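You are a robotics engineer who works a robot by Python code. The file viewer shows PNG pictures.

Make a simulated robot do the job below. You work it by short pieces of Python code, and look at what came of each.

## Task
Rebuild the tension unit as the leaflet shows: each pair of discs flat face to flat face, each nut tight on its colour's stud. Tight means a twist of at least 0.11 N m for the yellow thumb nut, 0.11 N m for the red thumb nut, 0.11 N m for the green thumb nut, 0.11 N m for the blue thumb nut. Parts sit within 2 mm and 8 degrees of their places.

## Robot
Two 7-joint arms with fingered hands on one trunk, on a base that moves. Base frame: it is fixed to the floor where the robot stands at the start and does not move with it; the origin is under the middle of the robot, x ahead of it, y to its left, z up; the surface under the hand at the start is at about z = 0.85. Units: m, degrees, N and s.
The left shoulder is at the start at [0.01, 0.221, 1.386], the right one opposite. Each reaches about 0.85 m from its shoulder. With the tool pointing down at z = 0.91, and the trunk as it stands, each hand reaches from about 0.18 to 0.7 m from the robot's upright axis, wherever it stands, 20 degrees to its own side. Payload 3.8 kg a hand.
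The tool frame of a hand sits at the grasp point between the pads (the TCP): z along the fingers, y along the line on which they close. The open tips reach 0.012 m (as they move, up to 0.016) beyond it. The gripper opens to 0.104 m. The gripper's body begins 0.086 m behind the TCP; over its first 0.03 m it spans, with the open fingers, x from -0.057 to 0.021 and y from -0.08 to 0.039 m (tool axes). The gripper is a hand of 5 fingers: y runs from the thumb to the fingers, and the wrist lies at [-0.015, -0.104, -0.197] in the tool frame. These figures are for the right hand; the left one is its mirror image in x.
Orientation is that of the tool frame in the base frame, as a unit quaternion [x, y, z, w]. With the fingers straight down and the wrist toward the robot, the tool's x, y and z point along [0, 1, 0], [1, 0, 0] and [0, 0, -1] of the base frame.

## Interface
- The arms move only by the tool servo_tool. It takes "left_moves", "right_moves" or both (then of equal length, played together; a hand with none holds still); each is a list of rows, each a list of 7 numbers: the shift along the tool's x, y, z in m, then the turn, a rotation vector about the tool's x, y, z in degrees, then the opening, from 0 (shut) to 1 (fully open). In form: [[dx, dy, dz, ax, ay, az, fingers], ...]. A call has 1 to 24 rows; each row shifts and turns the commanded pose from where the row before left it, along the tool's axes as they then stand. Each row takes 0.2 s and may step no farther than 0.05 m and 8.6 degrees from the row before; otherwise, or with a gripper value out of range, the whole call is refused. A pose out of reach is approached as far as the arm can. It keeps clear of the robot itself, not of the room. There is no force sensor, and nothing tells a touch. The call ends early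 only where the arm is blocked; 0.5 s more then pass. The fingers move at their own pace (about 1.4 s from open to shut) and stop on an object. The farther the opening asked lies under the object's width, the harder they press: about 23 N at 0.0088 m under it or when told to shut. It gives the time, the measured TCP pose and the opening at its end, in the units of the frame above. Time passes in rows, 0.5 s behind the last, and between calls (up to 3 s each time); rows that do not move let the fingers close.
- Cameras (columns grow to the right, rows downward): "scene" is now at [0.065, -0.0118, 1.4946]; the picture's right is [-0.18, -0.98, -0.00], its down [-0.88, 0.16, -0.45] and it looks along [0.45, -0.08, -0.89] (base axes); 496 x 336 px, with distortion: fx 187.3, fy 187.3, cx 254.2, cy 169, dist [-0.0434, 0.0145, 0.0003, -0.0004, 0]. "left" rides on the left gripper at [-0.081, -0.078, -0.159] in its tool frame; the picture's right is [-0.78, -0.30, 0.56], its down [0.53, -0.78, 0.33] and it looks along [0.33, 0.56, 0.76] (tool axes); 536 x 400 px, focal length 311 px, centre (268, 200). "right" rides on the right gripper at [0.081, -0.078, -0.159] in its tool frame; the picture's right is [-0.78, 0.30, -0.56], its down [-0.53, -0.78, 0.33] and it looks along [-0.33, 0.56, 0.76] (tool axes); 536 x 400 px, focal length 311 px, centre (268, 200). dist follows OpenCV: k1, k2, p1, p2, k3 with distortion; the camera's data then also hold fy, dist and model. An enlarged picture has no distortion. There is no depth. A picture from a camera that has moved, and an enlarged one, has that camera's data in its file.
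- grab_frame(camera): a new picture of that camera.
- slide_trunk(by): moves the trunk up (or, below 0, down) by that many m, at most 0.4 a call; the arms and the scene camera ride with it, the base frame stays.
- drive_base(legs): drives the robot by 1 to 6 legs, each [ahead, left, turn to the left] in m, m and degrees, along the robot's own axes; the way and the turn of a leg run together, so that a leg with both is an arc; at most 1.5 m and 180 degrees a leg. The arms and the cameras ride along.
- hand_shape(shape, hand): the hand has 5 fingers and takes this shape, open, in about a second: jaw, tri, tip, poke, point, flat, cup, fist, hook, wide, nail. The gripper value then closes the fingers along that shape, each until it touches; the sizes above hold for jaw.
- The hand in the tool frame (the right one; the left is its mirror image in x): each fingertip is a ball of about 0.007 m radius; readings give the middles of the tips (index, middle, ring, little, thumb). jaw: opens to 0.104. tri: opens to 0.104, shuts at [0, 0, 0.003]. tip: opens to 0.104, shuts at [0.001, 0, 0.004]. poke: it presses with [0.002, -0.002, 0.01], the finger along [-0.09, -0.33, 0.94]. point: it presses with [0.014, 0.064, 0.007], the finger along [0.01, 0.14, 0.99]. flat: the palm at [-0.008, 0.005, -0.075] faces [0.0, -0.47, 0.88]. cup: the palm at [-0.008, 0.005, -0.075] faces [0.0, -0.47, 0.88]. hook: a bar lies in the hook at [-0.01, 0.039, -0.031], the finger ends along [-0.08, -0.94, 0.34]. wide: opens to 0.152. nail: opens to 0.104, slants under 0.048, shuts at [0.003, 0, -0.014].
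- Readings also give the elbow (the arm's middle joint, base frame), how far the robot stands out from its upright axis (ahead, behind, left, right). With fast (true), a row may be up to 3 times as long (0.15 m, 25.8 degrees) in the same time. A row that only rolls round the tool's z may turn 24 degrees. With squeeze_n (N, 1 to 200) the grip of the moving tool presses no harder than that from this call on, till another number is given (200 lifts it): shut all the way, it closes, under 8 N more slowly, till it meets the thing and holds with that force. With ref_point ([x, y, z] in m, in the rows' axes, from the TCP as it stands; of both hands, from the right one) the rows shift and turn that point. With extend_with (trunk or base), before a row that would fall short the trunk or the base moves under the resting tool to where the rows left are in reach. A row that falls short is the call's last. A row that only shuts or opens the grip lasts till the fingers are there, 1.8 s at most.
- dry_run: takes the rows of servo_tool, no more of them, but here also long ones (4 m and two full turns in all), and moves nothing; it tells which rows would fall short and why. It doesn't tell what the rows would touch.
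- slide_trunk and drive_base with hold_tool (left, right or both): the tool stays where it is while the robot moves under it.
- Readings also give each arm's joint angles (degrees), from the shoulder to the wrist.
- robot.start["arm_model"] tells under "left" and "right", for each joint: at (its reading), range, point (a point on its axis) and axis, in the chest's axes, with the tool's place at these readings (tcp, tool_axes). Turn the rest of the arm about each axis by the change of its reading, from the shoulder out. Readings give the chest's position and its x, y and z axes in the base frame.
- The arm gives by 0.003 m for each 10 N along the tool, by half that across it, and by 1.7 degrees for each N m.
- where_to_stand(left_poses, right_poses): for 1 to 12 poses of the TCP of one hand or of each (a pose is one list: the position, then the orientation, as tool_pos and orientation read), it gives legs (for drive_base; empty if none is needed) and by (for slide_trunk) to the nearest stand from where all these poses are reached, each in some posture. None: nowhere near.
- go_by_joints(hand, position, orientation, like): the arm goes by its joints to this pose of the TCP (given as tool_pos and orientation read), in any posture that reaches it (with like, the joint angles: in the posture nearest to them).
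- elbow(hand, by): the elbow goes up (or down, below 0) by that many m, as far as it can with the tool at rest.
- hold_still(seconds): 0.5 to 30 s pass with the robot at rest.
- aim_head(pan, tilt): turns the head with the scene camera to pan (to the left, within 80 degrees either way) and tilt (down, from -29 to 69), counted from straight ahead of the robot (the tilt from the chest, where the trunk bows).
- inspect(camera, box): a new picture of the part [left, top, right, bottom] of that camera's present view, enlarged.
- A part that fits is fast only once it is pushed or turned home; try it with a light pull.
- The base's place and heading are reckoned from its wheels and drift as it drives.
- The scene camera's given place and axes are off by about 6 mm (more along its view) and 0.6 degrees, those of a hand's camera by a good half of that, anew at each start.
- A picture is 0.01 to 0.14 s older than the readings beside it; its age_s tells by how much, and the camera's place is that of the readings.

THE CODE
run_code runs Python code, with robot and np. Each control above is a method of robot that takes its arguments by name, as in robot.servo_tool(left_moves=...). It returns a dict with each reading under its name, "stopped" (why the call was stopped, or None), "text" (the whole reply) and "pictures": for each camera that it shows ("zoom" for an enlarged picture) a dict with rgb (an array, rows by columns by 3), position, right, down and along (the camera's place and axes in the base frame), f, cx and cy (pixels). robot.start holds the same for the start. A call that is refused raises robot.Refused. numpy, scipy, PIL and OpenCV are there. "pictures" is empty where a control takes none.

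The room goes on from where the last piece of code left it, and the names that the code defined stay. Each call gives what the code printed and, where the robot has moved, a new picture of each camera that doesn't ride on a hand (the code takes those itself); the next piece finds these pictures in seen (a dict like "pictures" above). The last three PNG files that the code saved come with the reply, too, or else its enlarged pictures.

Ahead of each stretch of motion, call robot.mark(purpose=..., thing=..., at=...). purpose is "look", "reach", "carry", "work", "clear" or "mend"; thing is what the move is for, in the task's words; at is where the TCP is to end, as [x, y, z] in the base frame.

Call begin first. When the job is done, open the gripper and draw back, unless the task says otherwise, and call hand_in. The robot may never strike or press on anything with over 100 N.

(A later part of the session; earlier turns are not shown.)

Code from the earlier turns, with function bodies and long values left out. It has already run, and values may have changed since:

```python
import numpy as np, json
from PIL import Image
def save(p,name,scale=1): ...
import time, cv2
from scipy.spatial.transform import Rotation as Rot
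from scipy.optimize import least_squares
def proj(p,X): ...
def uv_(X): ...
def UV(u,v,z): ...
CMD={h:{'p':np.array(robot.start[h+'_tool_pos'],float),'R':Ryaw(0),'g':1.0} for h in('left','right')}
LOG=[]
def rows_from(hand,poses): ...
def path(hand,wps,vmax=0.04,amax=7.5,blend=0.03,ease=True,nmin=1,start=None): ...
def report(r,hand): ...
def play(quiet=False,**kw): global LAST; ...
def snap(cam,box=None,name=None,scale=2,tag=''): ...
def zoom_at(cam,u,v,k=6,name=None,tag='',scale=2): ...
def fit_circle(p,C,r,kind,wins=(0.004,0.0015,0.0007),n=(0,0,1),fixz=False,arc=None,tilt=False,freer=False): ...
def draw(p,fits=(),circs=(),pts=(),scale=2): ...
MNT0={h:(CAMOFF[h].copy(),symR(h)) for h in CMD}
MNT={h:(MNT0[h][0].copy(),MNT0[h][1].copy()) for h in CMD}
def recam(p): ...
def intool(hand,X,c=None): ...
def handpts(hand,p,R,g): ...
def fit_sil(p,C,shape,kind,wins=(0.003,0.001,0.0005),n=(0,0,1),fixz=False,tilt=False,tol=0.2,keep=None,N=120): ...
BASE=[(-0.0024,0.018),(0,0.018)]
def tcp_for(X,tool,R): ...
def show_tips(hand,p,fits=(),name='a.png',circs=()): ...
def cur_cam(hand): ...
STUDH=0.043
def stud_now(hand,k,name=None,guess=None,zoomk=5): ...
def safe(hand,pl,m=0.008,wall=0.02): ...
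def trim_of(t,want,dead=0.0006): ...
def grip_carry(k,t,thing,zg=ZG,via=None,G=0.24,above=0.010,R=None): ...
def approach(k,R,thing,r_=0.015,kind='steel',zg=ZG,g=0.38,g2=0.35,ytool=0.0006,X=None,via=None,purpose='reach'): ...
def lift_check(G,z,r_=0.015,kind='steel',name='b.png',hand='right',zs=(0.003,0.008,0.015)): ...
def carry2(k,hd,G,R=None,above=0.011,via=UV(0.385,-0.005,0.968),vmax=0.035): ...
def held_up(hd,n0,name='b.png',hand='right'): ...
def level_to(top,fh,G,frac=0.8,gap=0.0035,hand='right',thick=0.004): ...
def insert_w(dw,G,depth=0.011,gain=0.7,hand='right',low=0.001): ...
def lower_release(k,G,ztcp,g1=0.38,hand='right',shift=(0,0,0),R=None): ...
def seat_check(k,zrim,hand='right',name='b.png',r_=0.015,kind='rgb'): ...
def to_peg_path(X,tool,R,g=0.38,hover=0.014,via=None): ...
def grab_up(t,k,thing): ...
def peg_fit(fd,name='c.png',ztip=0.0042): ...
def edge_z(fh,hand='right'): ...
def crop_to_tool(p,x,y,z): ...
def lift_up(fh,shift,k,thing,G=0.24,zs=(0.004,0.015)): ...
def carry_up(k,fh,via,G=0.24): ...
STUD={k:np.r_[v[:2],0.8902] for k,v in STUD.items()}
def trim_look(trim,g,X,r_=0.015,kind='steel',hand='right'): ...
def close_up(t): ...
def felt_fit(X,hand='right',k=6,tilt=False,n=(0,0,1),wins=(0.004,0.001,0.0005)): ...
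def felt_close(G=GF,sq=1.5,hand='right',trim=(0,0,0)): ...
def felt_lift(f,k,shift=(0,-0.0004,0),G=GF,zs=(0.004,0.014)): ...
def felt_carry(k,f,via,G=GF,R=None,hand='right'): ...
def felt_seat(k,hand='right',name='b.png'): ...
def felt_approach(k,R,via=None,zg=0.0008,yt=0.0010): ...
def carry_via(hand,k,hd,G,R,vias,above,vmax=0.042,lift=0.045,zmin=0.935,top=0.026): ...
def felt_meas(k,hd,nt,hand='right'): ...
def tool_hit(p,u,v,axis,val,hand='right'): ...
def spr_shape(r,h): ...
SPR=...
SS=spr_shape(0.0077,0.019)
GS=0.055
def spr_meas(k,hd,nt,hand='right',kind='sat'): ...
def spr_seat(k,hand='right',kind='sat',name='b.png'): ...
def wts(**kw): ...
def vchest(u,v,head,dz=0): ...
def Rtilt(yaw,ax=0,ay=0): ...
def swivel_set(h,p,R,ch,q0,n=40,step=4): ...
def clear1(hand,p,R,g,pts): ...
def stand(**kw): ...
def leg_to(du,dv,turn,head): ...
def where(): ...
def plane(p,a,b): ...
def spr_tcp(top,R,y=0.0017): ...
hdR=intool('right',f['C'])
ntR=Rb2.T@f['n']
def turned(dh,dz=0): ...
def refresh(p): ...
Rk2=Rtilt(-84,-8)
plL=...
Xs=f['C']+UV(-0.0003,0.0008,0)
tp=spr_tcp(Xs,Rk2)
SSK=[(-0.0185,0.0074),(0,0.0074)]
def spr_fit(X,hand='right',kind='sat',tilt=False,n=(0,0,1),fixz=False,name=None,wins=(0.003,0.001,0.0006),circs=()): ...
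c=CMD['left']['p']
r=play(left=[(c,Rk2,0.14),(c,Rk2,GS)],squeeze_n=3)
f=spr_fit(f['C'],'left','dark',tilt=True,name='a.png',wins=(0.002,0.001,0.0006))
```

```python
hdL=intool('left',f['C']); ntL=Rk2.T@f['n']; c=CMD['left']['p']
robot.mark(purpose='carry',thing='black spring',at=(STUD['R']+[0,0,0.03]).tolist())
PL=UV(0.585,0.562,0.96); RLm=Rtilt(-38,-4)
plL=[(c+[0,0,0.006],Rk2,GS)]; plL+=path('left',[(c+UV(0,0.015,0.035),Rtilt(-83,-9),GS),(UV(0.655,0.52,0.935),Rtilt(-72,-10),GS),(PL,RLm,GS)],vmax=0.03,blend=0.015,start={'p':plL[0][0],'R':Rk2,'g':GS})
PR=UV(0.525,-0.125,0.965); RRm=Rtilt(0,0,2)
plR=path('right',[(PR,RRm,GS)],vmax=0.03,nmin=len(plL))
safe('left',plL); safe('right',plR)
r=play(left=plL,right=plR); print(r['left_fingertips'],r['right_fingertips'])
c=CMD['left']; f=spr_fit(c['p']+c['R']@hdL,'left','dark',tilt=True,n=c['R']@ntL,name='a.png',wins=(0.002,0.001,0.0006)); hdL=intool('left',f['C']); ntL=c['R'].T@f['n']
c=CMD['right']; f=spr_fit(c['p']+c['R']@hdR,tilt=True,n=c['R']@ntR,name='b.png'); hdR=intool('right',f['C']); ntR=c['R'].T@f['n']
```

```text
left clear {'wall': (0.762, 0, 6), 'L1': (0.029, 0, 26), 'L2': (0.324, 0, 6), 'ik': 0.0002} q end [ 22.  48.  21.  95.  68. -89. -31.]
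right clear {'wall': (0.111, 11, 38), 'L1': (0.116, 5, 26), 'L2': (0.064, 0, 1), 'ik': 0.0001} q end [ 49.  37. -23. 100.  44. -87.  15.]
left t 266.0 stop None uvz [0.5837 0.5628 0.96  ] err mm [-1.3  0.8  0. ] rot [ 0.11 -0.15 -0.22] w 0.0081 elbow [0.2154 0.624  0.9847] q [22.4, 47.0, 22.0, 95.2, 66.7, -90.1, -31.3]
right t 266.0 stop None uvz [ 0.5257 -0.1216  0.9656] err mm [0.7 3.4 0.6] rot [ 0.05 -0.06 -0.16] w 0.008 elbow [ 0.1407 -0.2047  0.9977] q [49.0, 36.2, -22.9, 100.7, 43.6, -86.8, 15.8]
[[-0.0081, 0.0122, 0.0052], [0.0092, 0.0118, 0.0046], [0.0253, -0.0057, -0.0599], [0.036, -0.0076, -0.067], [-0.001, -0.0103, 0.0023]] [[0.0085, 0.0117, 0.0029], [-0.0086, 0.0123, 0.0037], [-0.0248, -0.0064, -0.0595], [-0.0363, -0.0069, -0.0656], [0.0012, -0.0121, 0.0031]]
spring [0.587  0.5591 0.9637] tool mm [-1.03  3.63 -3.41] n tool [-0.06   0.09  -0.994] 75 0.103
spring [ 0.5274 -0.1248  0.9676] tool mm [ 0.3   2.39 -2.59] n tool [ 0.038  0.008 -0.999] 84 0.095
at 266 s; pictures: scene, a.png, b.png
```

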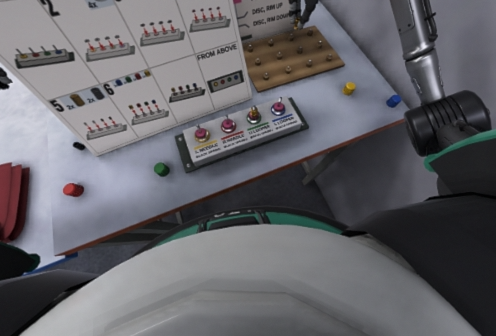

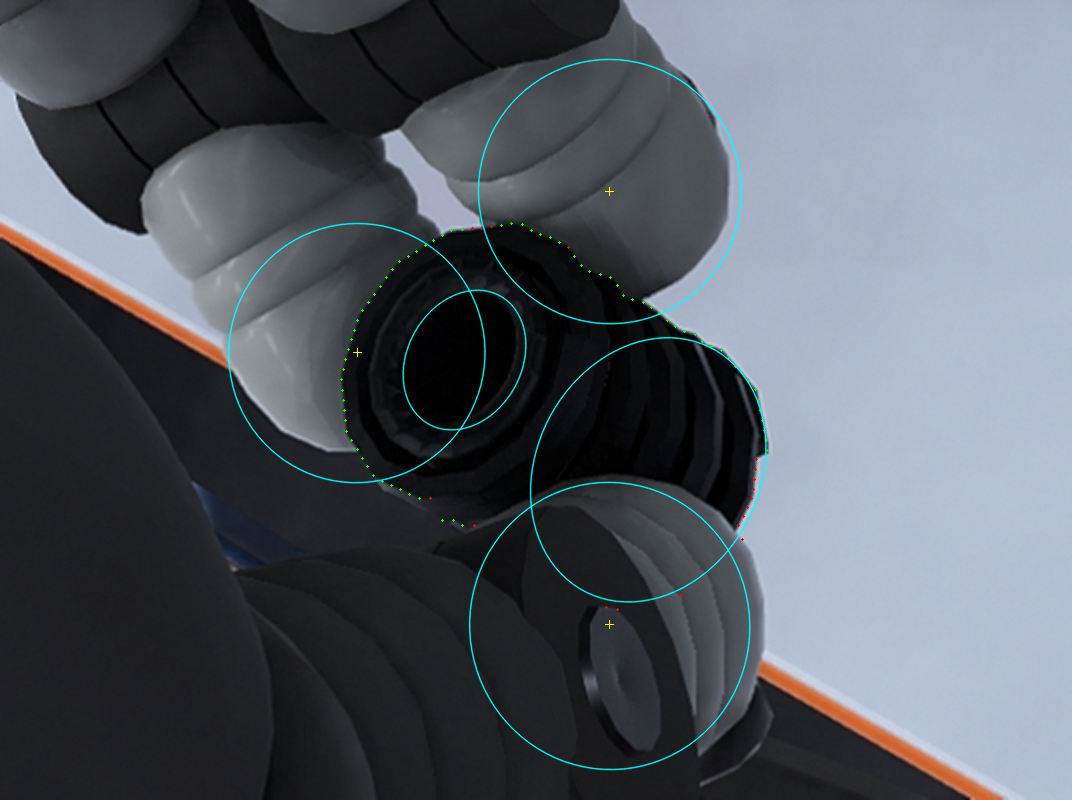

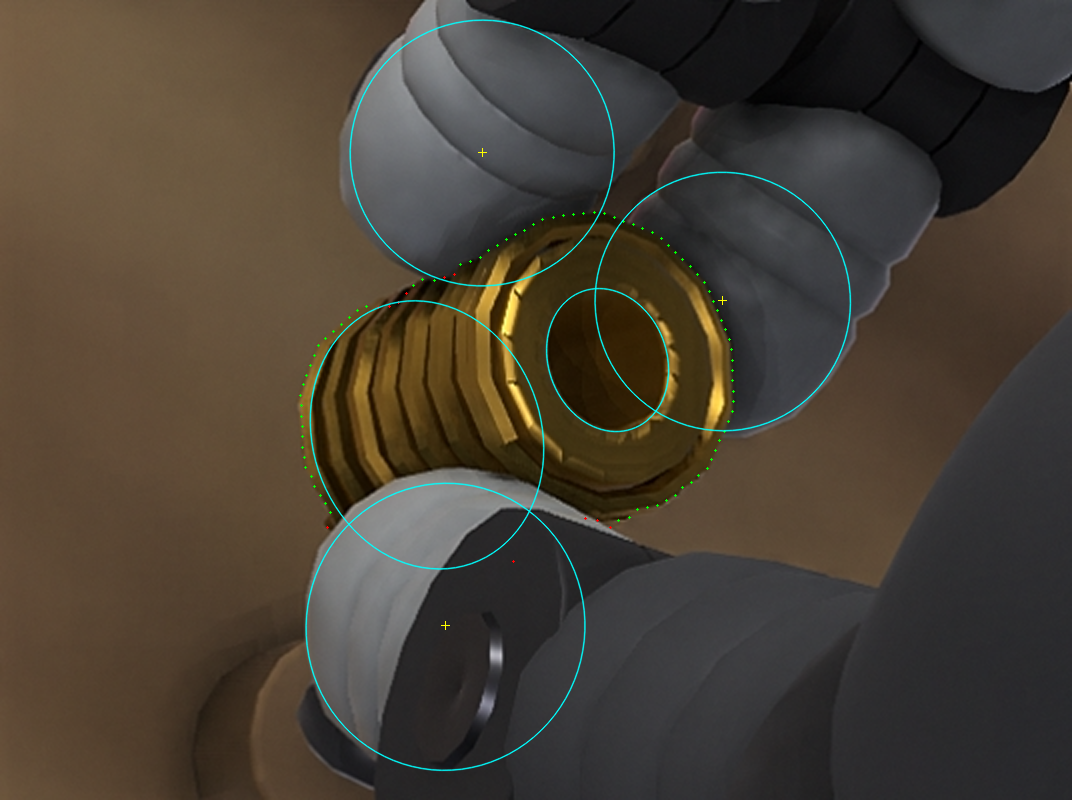

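```python
sN1=snap('scene',[330,62,413,118],'a.png'); sN2=snap('scene',[50,130,180,205],'b.png'); sN3=snap('scene',[180,85,310,172],'c.png')
r=robot.slide_trunk(by=0.219,hold_tool='both'); LAST=r
print(r['stopped'],r['trunk travel left (down, up)']); where(); report(r,'right'); report(r,'left')
LOG.append(({h:dict(CMD[h]) for h in CMD},{k:v for k,v in r.items() if k!='pictures'}))
```

```text
None [-0.456, 0.0]
centre [0.0029 0.2194 1.3847] heading rel -12.49
right t 269.9 stop None uvz [ 0.5255 -0.1204  0.9648] err mm [ 0.5  4.6 -0.2] rot [ 0.05 -0.06 -0.16] w 0.008 elbow [ 0.0917 -0.1572  1.1724] q [31.6, 28.8, -31.4, 74.8, 36.2, -54.6, 7.3]
left t 269.9 stop None uvz [0.5858 0.5629 0.9589] err mm [ 0.8  0.9 -1.1] rot [ 0.07 -0.02  0.39] w 0.0082 elbow [0.1749 0.5794 1.1602] q [13.7, 33.9, 13.0, 69.2, 60.3, -65.6, -53.5]
at 270 s; pictures: scene, a.png, b.png, c.png
```

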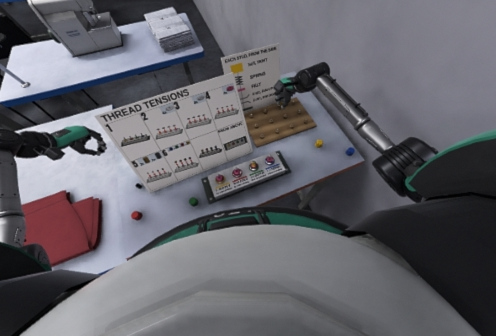

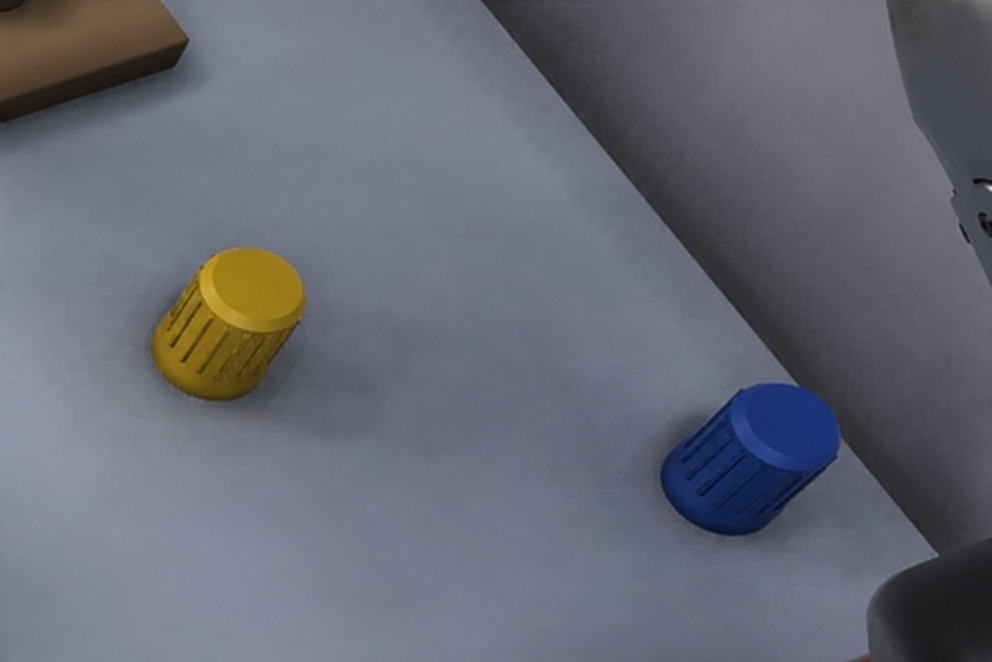

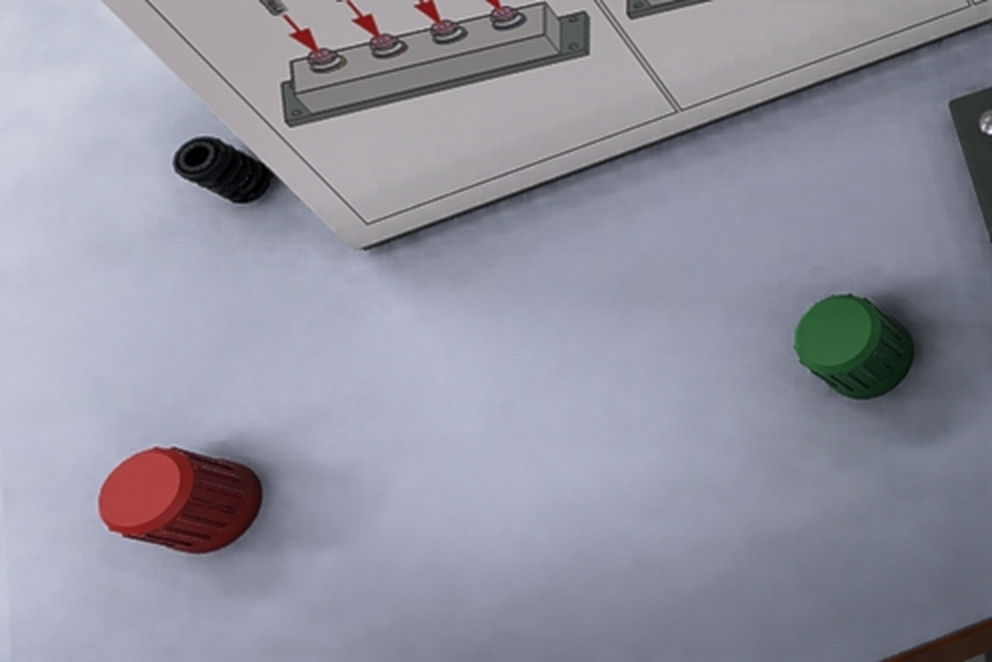

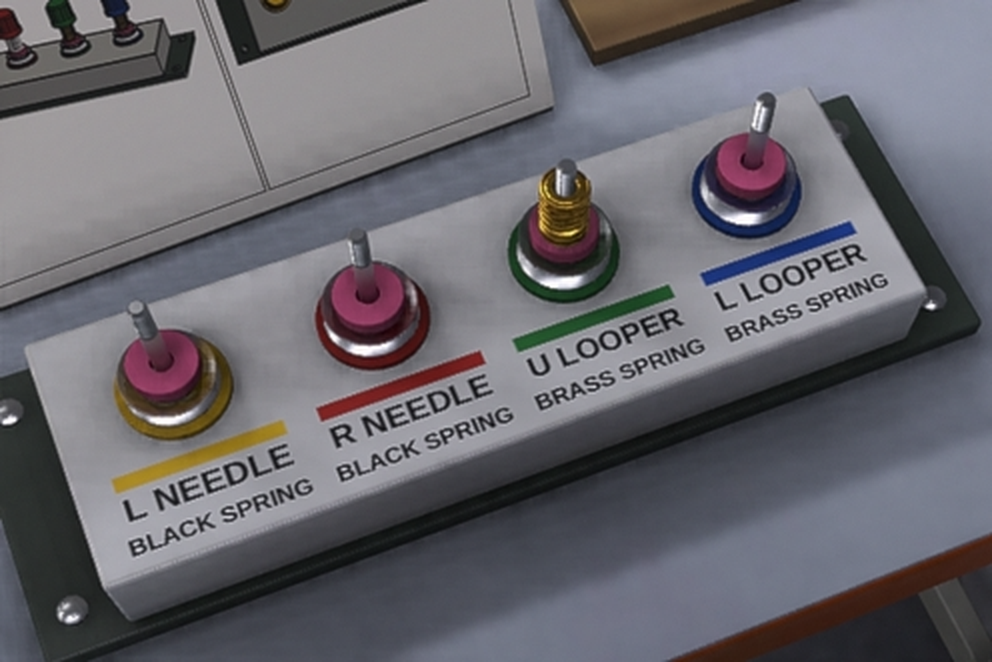

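```python
robot.mark(purpose='carry',thing='brass spring and black spring',at=(STUD['B']+[0,0,0.03]).tolist())
RB=Rtilt(15,0,1.5); RY=Rtilt(-35,-2.5,-1.5)
print('spring axes in world',RB@ntR,RY@ntL)
tpR=tcp_for(STUD['B']+[0,0,STUDH+0.007],hdR-0.019*ntR,RB); tpL=tcp_for(STUD['Y']+[0,0,STUDH+0.008],hdL-0.0185*ntL,RY)
plL=path('left',[(UV(0.40,0.545,0.97),Rtilt(-36,-3),GS),(UV(0.35,0.36,0.975),RY,GS),(tpL+[0,0,0.018],RY,GS),(tpL+[0,0,0.002],RY,GS)],vmax=0.042,blend=0.02)+[(tpL,RY,GS)]
plR=path('right',[(UV(0.39,-0.03,0.975),RB,GS),(tpR+[0,0,0.018],RB,GS),(tpR+[0,0,0.002],RB,GS)],vmax=0.03,blend=0.015,nmin=len(plL)-1)+[(tpR,RB,GS)]
print(len(plL),len(plR)); safe('left',plL); safe('right',plR)
def hand_gap(a,b):
    P,r1=handpts('left',*a); Q,r2=handpts('right',*b); return float((np.linalg.norm(P[:,None]-Q[None],axis=2)-r1[:,None]-r2[None]).min())
print('gap between hands',min(hand_gap(a,b) for a,b in zip(plL,plR)))
print(robot.dry_run(left_moves=rows_from('left',plL),right_moves=rows_from('right',plR))['text'])
```

```text
spring axes in world [0.0088 0.011  0.9999] [-0.0014 -0.0581  0.9983]
16 16
left clear {'wall': (0.545, 15, 26), 'L1': (0.045, 2, 6), 'L2': (0.317, 15, 1), 'ik': 0} q end [-23.  -3. -17. 124.  -1. -64. -10.]
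right clear {'wall': (0.124, 9, 38), 'L1': (0.083, 8, 5), 'L2': (0.136, 0, 1), 'ik': 0.0001} q end [  2.  43. -33. 119.  27. -57.  18.]
gap between hands 0.06976388309242501
every row is in reach
left fingertips at the last pose, as now bent (base frame): [[0.393, 0.057, 0.953], [0.408, 0.068, 0.953], [0.41, 0.095, 1.016], [0.419, 0.102, 1.022], [0.387, 0.082, 0.953]]
right fingertips at the last pose, as now bent (base frame): [[0.34, -0.102, 0.953], [0.339, -0.12, 0.953], [0.319, -0.136, 1.016], [0.317, -0.147, 1.022], [0.316, -0.108, 0.954]]
at 270 s; pictures: scene
```

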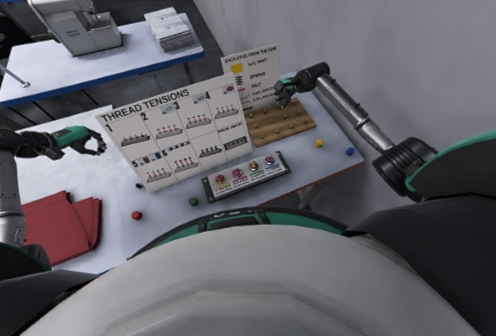

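```python
r=play(left=plL,right=plR)
def spr_meas(k,hd,nt,hand='right',kind='sat',name='b.png',n2=None):
    fs=stud_now(hand,k,n2); c=CMD[hand]; h=0.019 if kind=='sat' else 0.0185
    f=spr_fit(c['p']+c['R']@hd,hand,kind,tilt=True,n=c['R']@nt,wins=(0.0015,0.001,0.0006),name=name,circs=[(fs['C']+[0,0,STUDH],0.0019)])
    dw=fs['C']+[0,0,STUDH]-(f['C']-h*f['n']); print('stud top - hole (world mm)',dw*1000,'axis',f['n'].round(3)); return dw,fs,f
def stud_now(hand,k,name=None,guess=None,zoomk=5):
    X=STUD[k] if guess is None else guess; q=proj(cur_cam(hand),X+[0,0,0.008]); p=recam(zoom_at(hand,*q,zoomk))
    f=fit_sil(p,X,BASE,'sat',wins=(0.004,0.002,0.001,0.0005))
    print('stud',k,uv_(f['C']),'ni',f['ni'],'rms',round(f['rms'],3),'vs map',((uv_(f['C'])-uv_(STUD[k]))*1000).round(1))
    if name: Image.fromarray(draw(p,[f],circs=[(f['C']+[0,0,STUDH],0.0019),(f['C']+[0,0,0.0128],0.011),(f['C']+[0,0,0.0128],0.003),(f['C']+[0,0,0.033],0.003)])).save(name)
    return f
dwR,fsR,fR=spr_meas('B',hdR,ntR,name='a.png')
dwL,fsL,fL=spr_meas('Y',hdL,ntL,'left','dark',name='b.png',n2='c.png')
```

```text
left t 273.5 stop None uvz [0.3449 0.2045 0.9584] err mm [0.2 0.7 2.3] rot [-0.21  0.18  0.08] w 0.0082 elbow [0.0157 0.4896 1.1044] q [-17.2, 11.9, -24.2, 123.8, 1.3, -63.6, 5.9]
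right t 273.5 stop None uvz [0.3442 0.0104 0.9569] err mm [-0.3  4.   0.3] rot [-0.06 -0.41 -0.16] w 0.0087 elbow [-0.0451 -0.1891  1.1589] q [1.6, 42.2, -32.9, 118.5, 26.0, -56.8, 18.2]
stud B [0.3475 0.0039 0.8898] ni 89 rms 0.06 vs map [ 0.8 -3.1 -0.4]
spring [0.3465 0.0074 0.9596] tool mm [ 0.52  2.17 -2.96] n tool [ 0.059  0.005 -0.998] 91 0.091
stud top - hole (world mm) [-0.0774 -2.9913 -7.8292] axis [0.008 0.032 0.999]
stud Y [0.3514 0.2039 0.8841] ni 82 rms 0.05 vs map [ 4.7  1.9 -6.1]
spring [0.3463 0.2013 0.9599] tool mm [-1.2   2.87 -3.68] n tool [-0.076  0.002 -0.997] 74 0.111
stud top - hole (world mm) [  4.5068   0.7841 -14.3869] axis [-0.064  0.006  0.998]
at 274 s; pictures: scene, a.png, c.png, b.png
```

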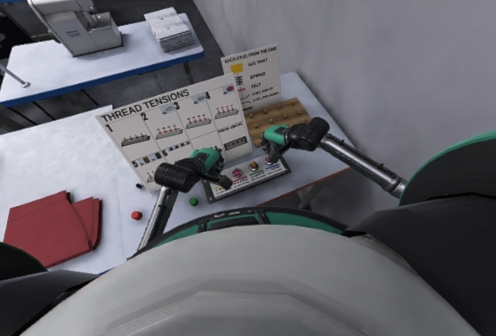

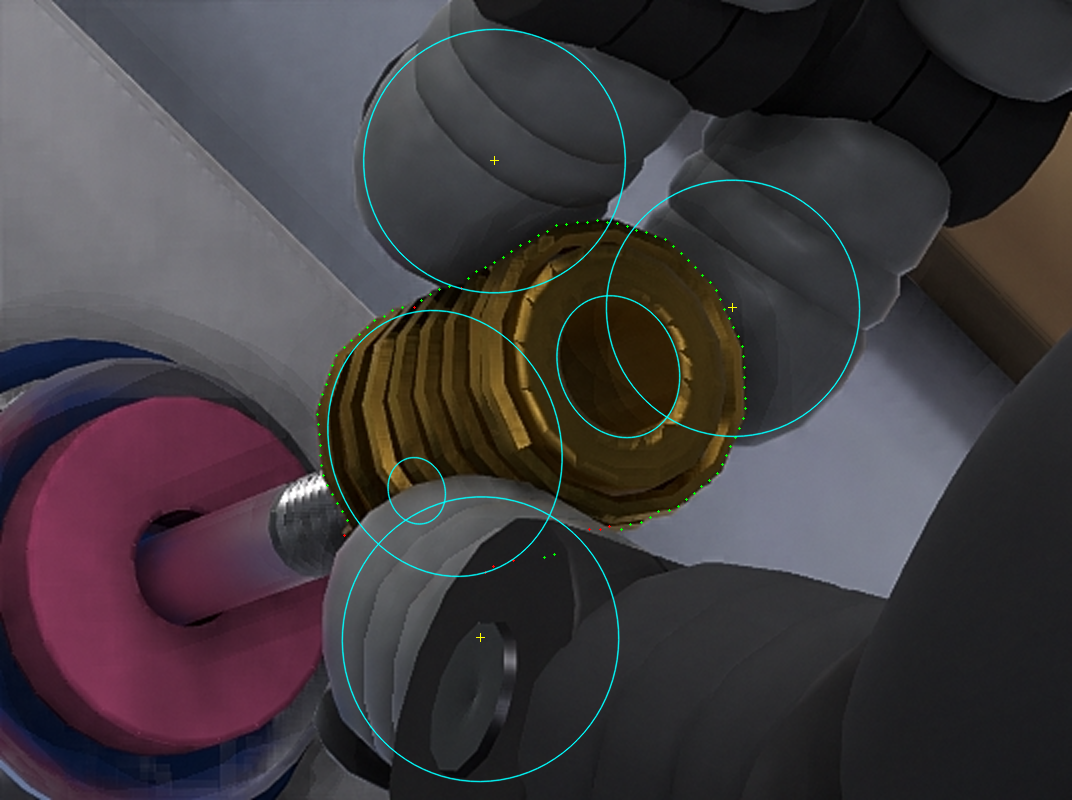

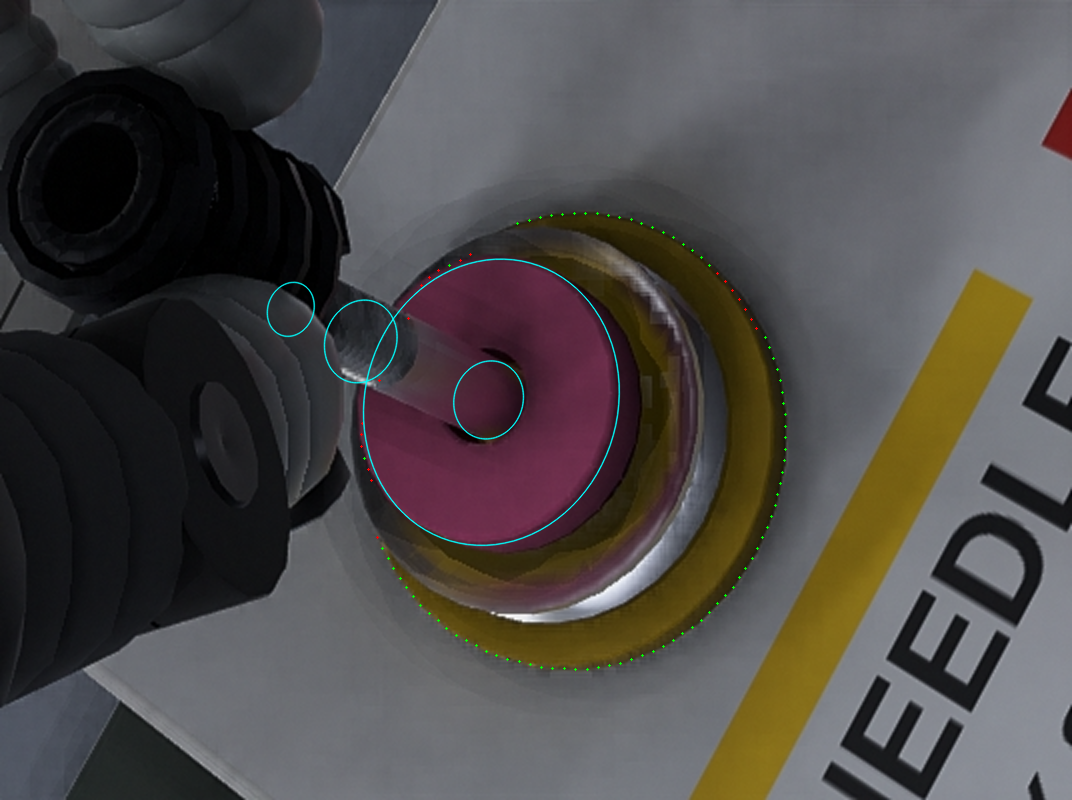

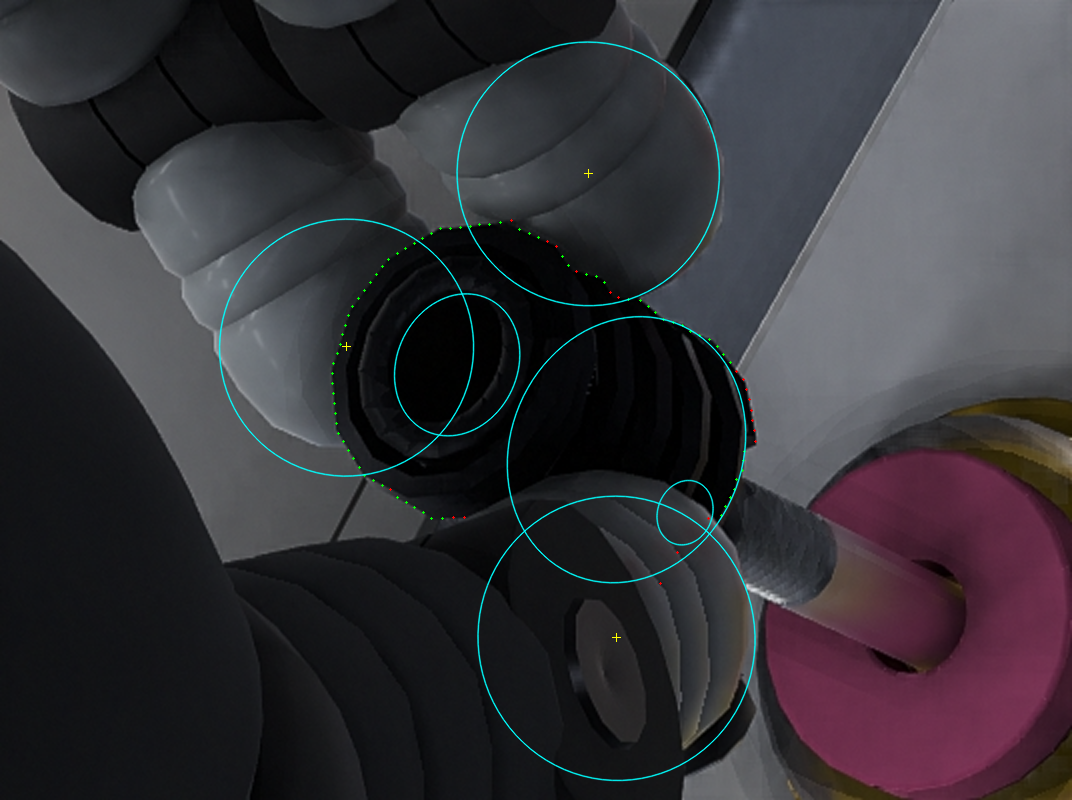

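```python
t,M_=MNT['left']; dirn=(np.array([0,0,0.003])-t); dirn/=np.linalg.norm(dirn); MNT['left']=(t-0.0045*dirn,M_)
print(MNT['left'][0])
SSK=[(-0.019,0.0076),(0,0.0076)]
dwL,fsL,fL=spr_meas('Y',hdL,ntL,'left','dark')
pk=fL['pic']; pg2=dict(pk); pg2['rgb']=(255*(np.clip(pk['rgb']/90.,0,1))**0.6).astype(np.uint8)
fh=fit_circle(pg2,fL['C']+0.0008*fL['n'],0.0053,'gray',wins=(0.0008,0.0004),n=fL['n'],fixz=True,freer=True); print('ring',intool('left',fh['C'])*1000,fh['r'],fh['ni'])
for n0 in((0,0,-1),(-0.04,0.04,-1),(-0.08,0.08,-1)):
    n0=RY@np.array(n0); n0/=np.linalg.norm(n0); f=fit_sil(pk,fL['C'],SSK,'dark',wins=(0.001,0.0006),n=n0,tol=0.25); print(intool('left',f['C'])*1000,intool('left',f['C']-0.019*n0)*1000,f['ni'])
print('stud tip in tool',intool('left',fsL['C']+[0,0,STUDH])*1000,'down dir',RY.T@[0,0,-1])
Image.fromarray(draw(pg2,[fL,fh],circs=[(fL['C'],0.0076,fL['n']),(fL['C']-0.019*fL['n'],0.0076,fL['n']),(fsL['C']+[0,0,STUDH],0.0019)])).save('a.png')
```

```text
[-0.083  -0.0813 -0.1615]
stud Y [0.3488 0.2036 0.8877] ni 82 rms 0.049 vs map [ 2.1  1.6 -2.5]
spring [0.3455 0.2011 0.9613] tool mm [-1.88  2.42 -5.11] n tool [-0.06   0.051 -0.997] 75 0.101
stud top - hole (world mm) [  3.5015   0.7757 -12.1339] axis [-0.024 -0.025  0.999]
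ring [-1.7948  2.6209 -5.9   ] 0.005345354019551543 119
[ 0.9215  4.8576 -0.5319] [ 0.9215  4.8576 18.4681] 63
[-0.5533  3.5982 -2.9421] [ 0.2055  2.8394 16.0276] 70
[-2.4708  1.982  -6.0512] [-0.9604  0.4716 12.8283] 68
stud tip in tool [ 2.8739  2.3141 25.427 ] down dir [ 0.0262 -0.0436  0.9987]
at 274 s; pictures: b.png, a.png
```

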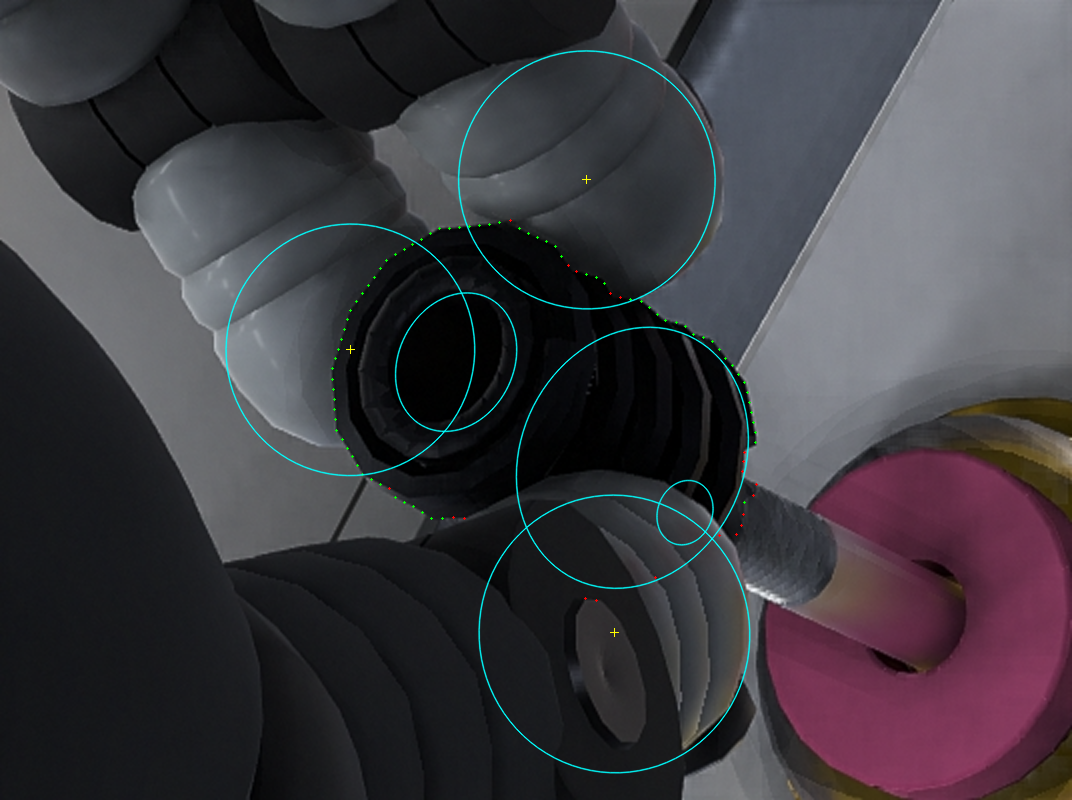

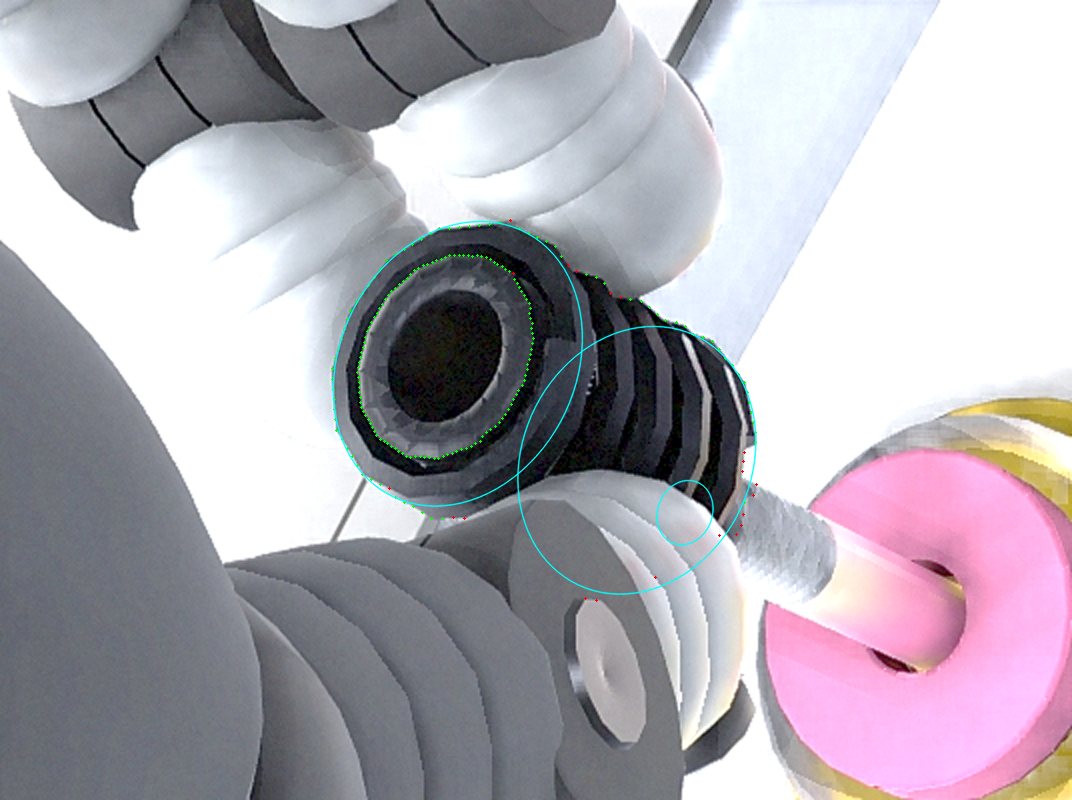

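```python
# the right hand's pose record was 3 mm off the map
CMD['right']['p']=CMD['right']['p']+UV(-0.0005,0.0028,0); dwR2=dwR+UV(-0.0005,0.0028,0)*0
def ins_rows(hand,dw,G,gain,depth=0.010,low=0.001):
    R=CMD[hand]['R']; c=CMD[hand]['p']+np.r_[dw[:2],0]*gain; gap=-dw[2]-low
    return [(c-[0,0,z],R,G) for z in (max(0,gap-0.004),max(0,gap-0.0015),gap+0.002,gap+0.006,gap+depth)]
plR=ins_rows('right',dwR,GS,0.92)
sh=RY@np.array([0.0028,0.0008,0]); sh[2]=0; c=CMD['left']['p']
plL=[(c+sh*0.6-[0,0,0.002],RY,GS),(c+sh*0.95-[0,0,0.005],RY,GS),(c+sh*0.95-[0,0,0.0062],RY,GS)]
r=play(left=plL,right=plR)
c=CMD['right']; fs=stud_now('right','B'); fR=spr_fit(c['p']+c['R']@hdR,tilt=True,n=c['R']@ntR,name='a.png',circs=[(fs['C']+[0,0,STUDH],0.0019)])
hdL=np.array([-0.0013,0.0028,-0.0042]); ntL=np.array([-0.055,0.05,-0.997])
dwL,fsL,fL=spr_meas('Y',hdL,ntL,'left','dark'); print('stud tip in tool',intool('left',fsL['C']+[0,0,STUDH])*1000)
```

```text
left t 275.4 stop None uvz [0.3463 0.2059 0.9496] err mm [-0.6  0.4 -0.3] rot [-0.06  0.11  0.08] w 0.0082 elbow [0.0121 0.4895 1.105 ] q [-17.3, 12.3, -23.8, 122.8, 1.9, -62.4, 5.6]
right t 275.4 stop None uvz [0.3466 0.0069 0.9408] err mm [1.7 0.3 1. ] rot [-0.06 -0.41 -0.16] w 0.0087 elbow [-0.0452 -0.183   1.1586] q [1.4, 41.4, -33.6, 115.7, 25.5, -54.4, 17.3]
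stud B [0.3458 0.0063 0.8891] ni 84 rms 0.051 vs map [-0.9 -0.7 -1.1]
spring [0.345  0.0086 0.9442] tool mm [ 2.01  0.58 -4.38] n tool [ 0.228 -0.177 -0.957] 93 0.102
stud Y [0.3488 0.2023 0.8877] ni 86 rms 0.053 vs map [ 2.1  0.3 -2.5]
spring [0.3502 0.2031 0.9522] tool mm [-0.1   4.14 -2.11] n tool [-0.038  0.043 -0.998] 71 0.111
stud top - hole (world mm) [-1.7256 -0.4731 -3.0066] axis [-0.01  -0.006  1.   ]
stud tip in tool [-1.0056  2.609  19.3771]
at 275 s; pictures: scene, a.png, b.png
```

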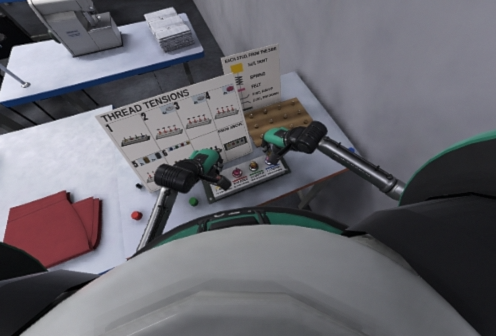

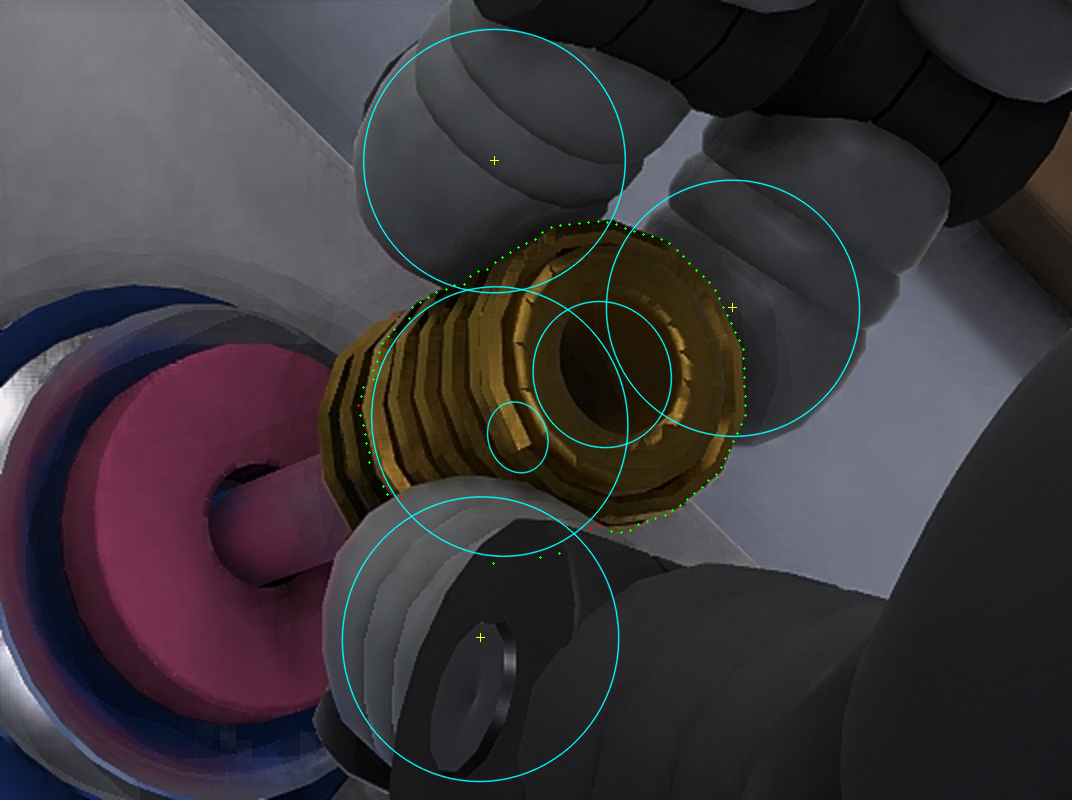

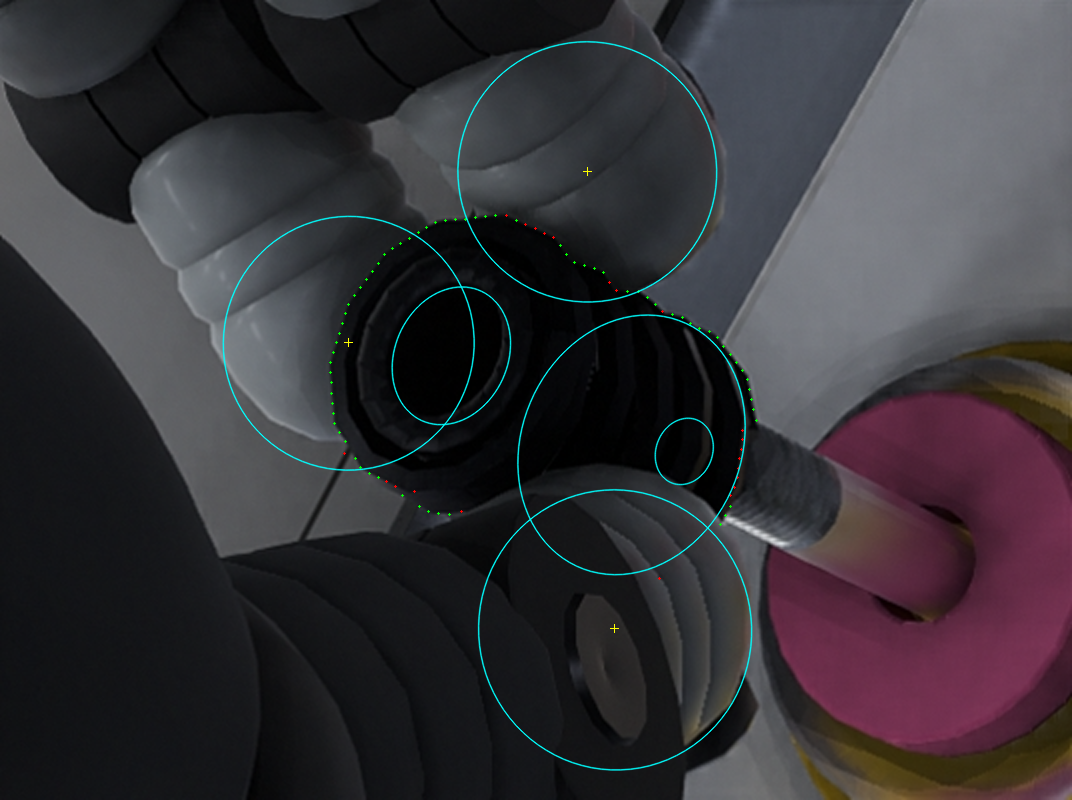

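```python
hR=snap('right',[268,120,536,320]); hL=snap('left',[0,120,268,320])
def bright(im,top=130,gm=0.7): return (255*np.clip(im/top,0,1)**gm).astype(np.uint8)
Image.fromarray(cv2.resize(bright(hR['rgb']),None,fx=2,fy=2,interpolation=cv2.INTER_CUBIC)).save('a.png')
Image.fromarray(cv2.resize(bright(hL['rgb'][:,::-1]),None,fx=2,fy=2,interpolation=cv2.INTER_CUBIC)).save('b.png')
print({k:hR[k] for k in('f','cx','cy')},{k:hL[k] for k in('f','cx','cy')})
```

```text
{'f': 621.5, 'cx': 0.0, 'cy': 160.0} {'f': 621.5, 'cx': 536.0, 'cy': 160.0}
at 275 s; pictures: a.png, b.png
```

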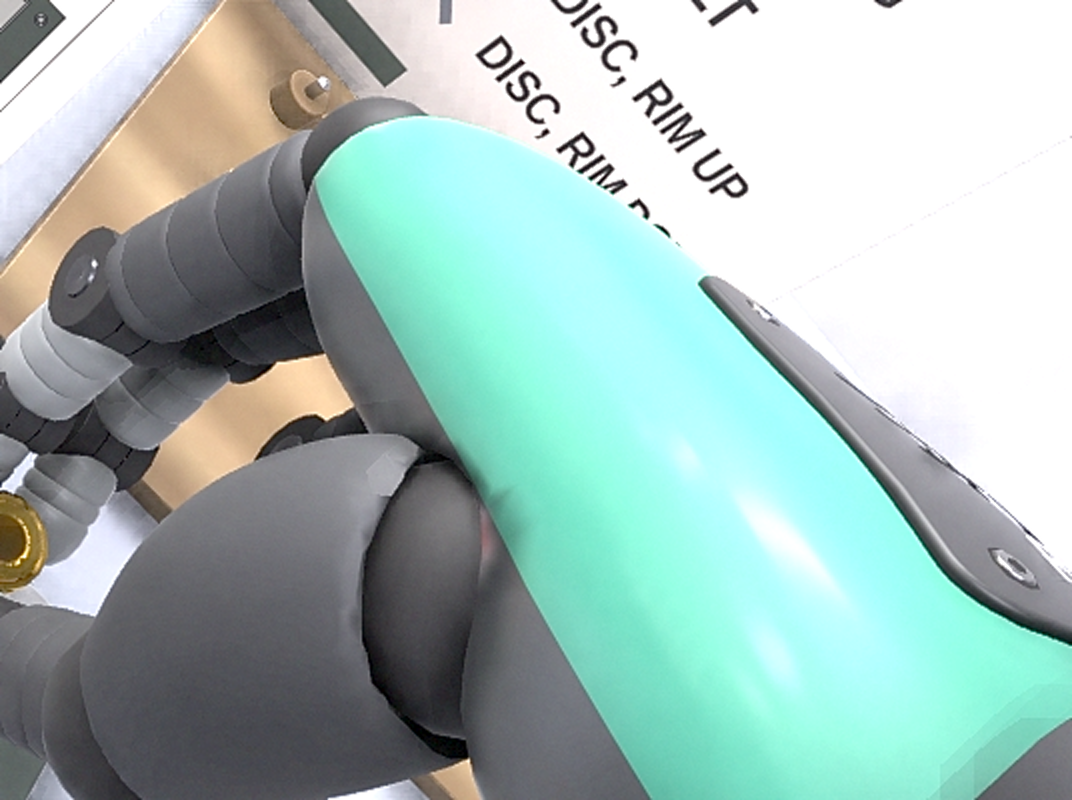

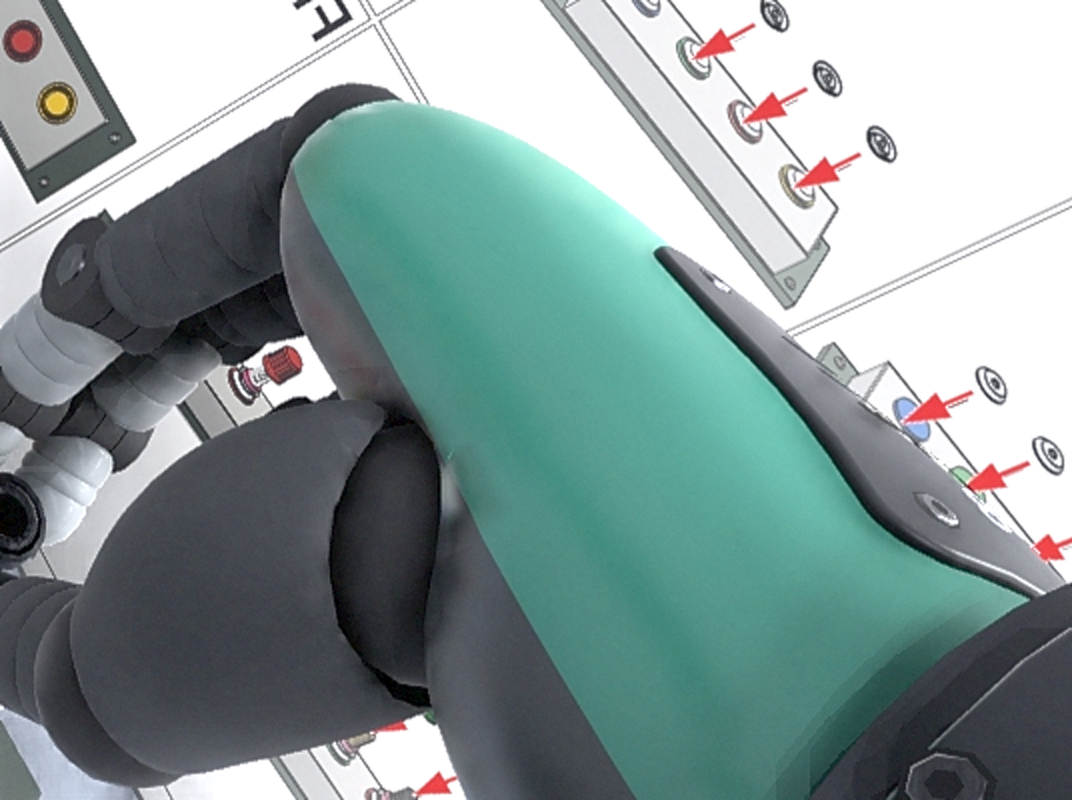

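```python
tR,MR=MNT['right']
cor=[((1015,568),(938,509),0.005,1),((763,309),(715,280),0.0,1),((701,281),(656,252),0.003,1),((315,181),(294,168),0.02,0.7),((487,503),(449,466),0.021,0.7),((83,276),(71,265),0.017,0.2),((420,452),(386,414),0.022,0.2)]
def nrm(u,v): return np.array([u/2/621.5,(v/2-160)/621.5,1])
def resid(x,scale=1):
    M2=MR@Rot.from_rotvec(x[3:6]*1e-2).as_matrix(); t2=tR+x[:3]*1e-3; out=[]
    for i,(a,b,xp,w) in enumerate(cor):
        d=MR@nrm(*a); s=(xp-tR[0])/d[0]*(1+0.06*x[6+i]); P=M2.T@(tR+d*s-t2); out+=list(w*(P[:2]/P[2]-nrm(*b)[:2])*1243/1.0)
    return np.r_[out,x[3:6]/0.5,x[6:]]
sol=least_squares(resid,np.zeros(6+len(cor))); x=sol.x; print(x.round(2),resid(x).round(1))
Cv=np.linalg.inv(sol.jac.T@sol.jac); print('sd',np.sqrt(np.diag(Cv))[:6].round(2))
Sx_=np.diag([-1,1,1]); t2=Sx_@(tR+x[:3]*1e-3); M2=Sx_@MR@Rot.from_rotvec(x[3:6]*1e-2).as_matrix()@Sx_
print('left mount',t2*1000,'now',MNT['left'][0]*1000,'rot vs nominal',Rot.from_matrix(MNT0['left'][1].T@M2).as_rotvec(degrees=True))
```

```text
[-1.38 -4.22 -2.89  0.78 -0.    0.39 -0.58 -0.63 -1.1   0.88  1.29 -0.04 -0.08] [-0.3  0.5  0.6 -0.5 -0.2  0.8 -0.6 -0.5  0.4 -1.1  0.1  0.1 -0.2  0.3  1.6 -0.   0.8 -0.6 -0.6 -1.1  0.9  1.3 -0.  -0.1]
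sd [0.53 0.38 0.38 0.27 0.33 0.42]
left mount [ -82.2235  -81.9946 -162.4792] now [ -83.0355  -81.2588 -161.5428] rot vs nominal [ 0.1904 -0.0415 -0.1943]
at 275 s; pictures: none, as the robot has not moved
```

```python
MNT['left']=(t2,M2)
dwL,fsL,fL=spr_meas('Y',hdL,ntL,'left','dark'); print('stud tip in tool',intool('left',fsL['C']+[0,0,STUDH])*1000)
pk=fL['pic']
for n0 in((-0.02,0.02,-1),(-0.04,0.04,-1),(-0.06,0.06,-1)):
    n0=RY@np.array(n0); n0/=np.linalg.norm(n0); f=fit_sil(pk,fL['C'],SSK,'dark',wins=(0.001,0.0006),n=n0,tol=0.25); print(intool('left',f['C'])*1000,intool('left',f['C']-0.019*n0)*1000,f['ni'])
print(LAST['left_fingertips'])
```

```text
stud Y [0.3491 0.2026 0.8888] ni 85 rms 0.055 vs map [ 2.4  0.6 -1.4]
spring [0.3531 0.204  0.9502] tool mm [ 2.31  6.03 -0.16] n tool [ 0.006  0.087 -0.996] 71 0.097
stud top - hole (world mm) [-3.3354 -0.2155  0.0379] axis [ 0.051 -0.018  0.999]
stud tip in tool [-0.6603  2.6834 18.2344]
[ 1.7776  5.1693 -0.9312] [ 2.1574  4.7894 18.0612] 61
[ 0.5133  4.0953 -2.989 ] [ 1.2721  3.3365 15.9807] 69
[-1.1358  2.5681 -5.78  ] [ 0.0002  1.4322 13.1519] 70
[[-0.0086, 0.0123, 0.0036], [0.0092, 0.0118, 0.0046], [0.0253, -0.0057, -0.0599], [0.036, -0.0076, -0.067], [-0.001, -0.0112, 0.0036]]
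at 275 s; pictures: b.png
```

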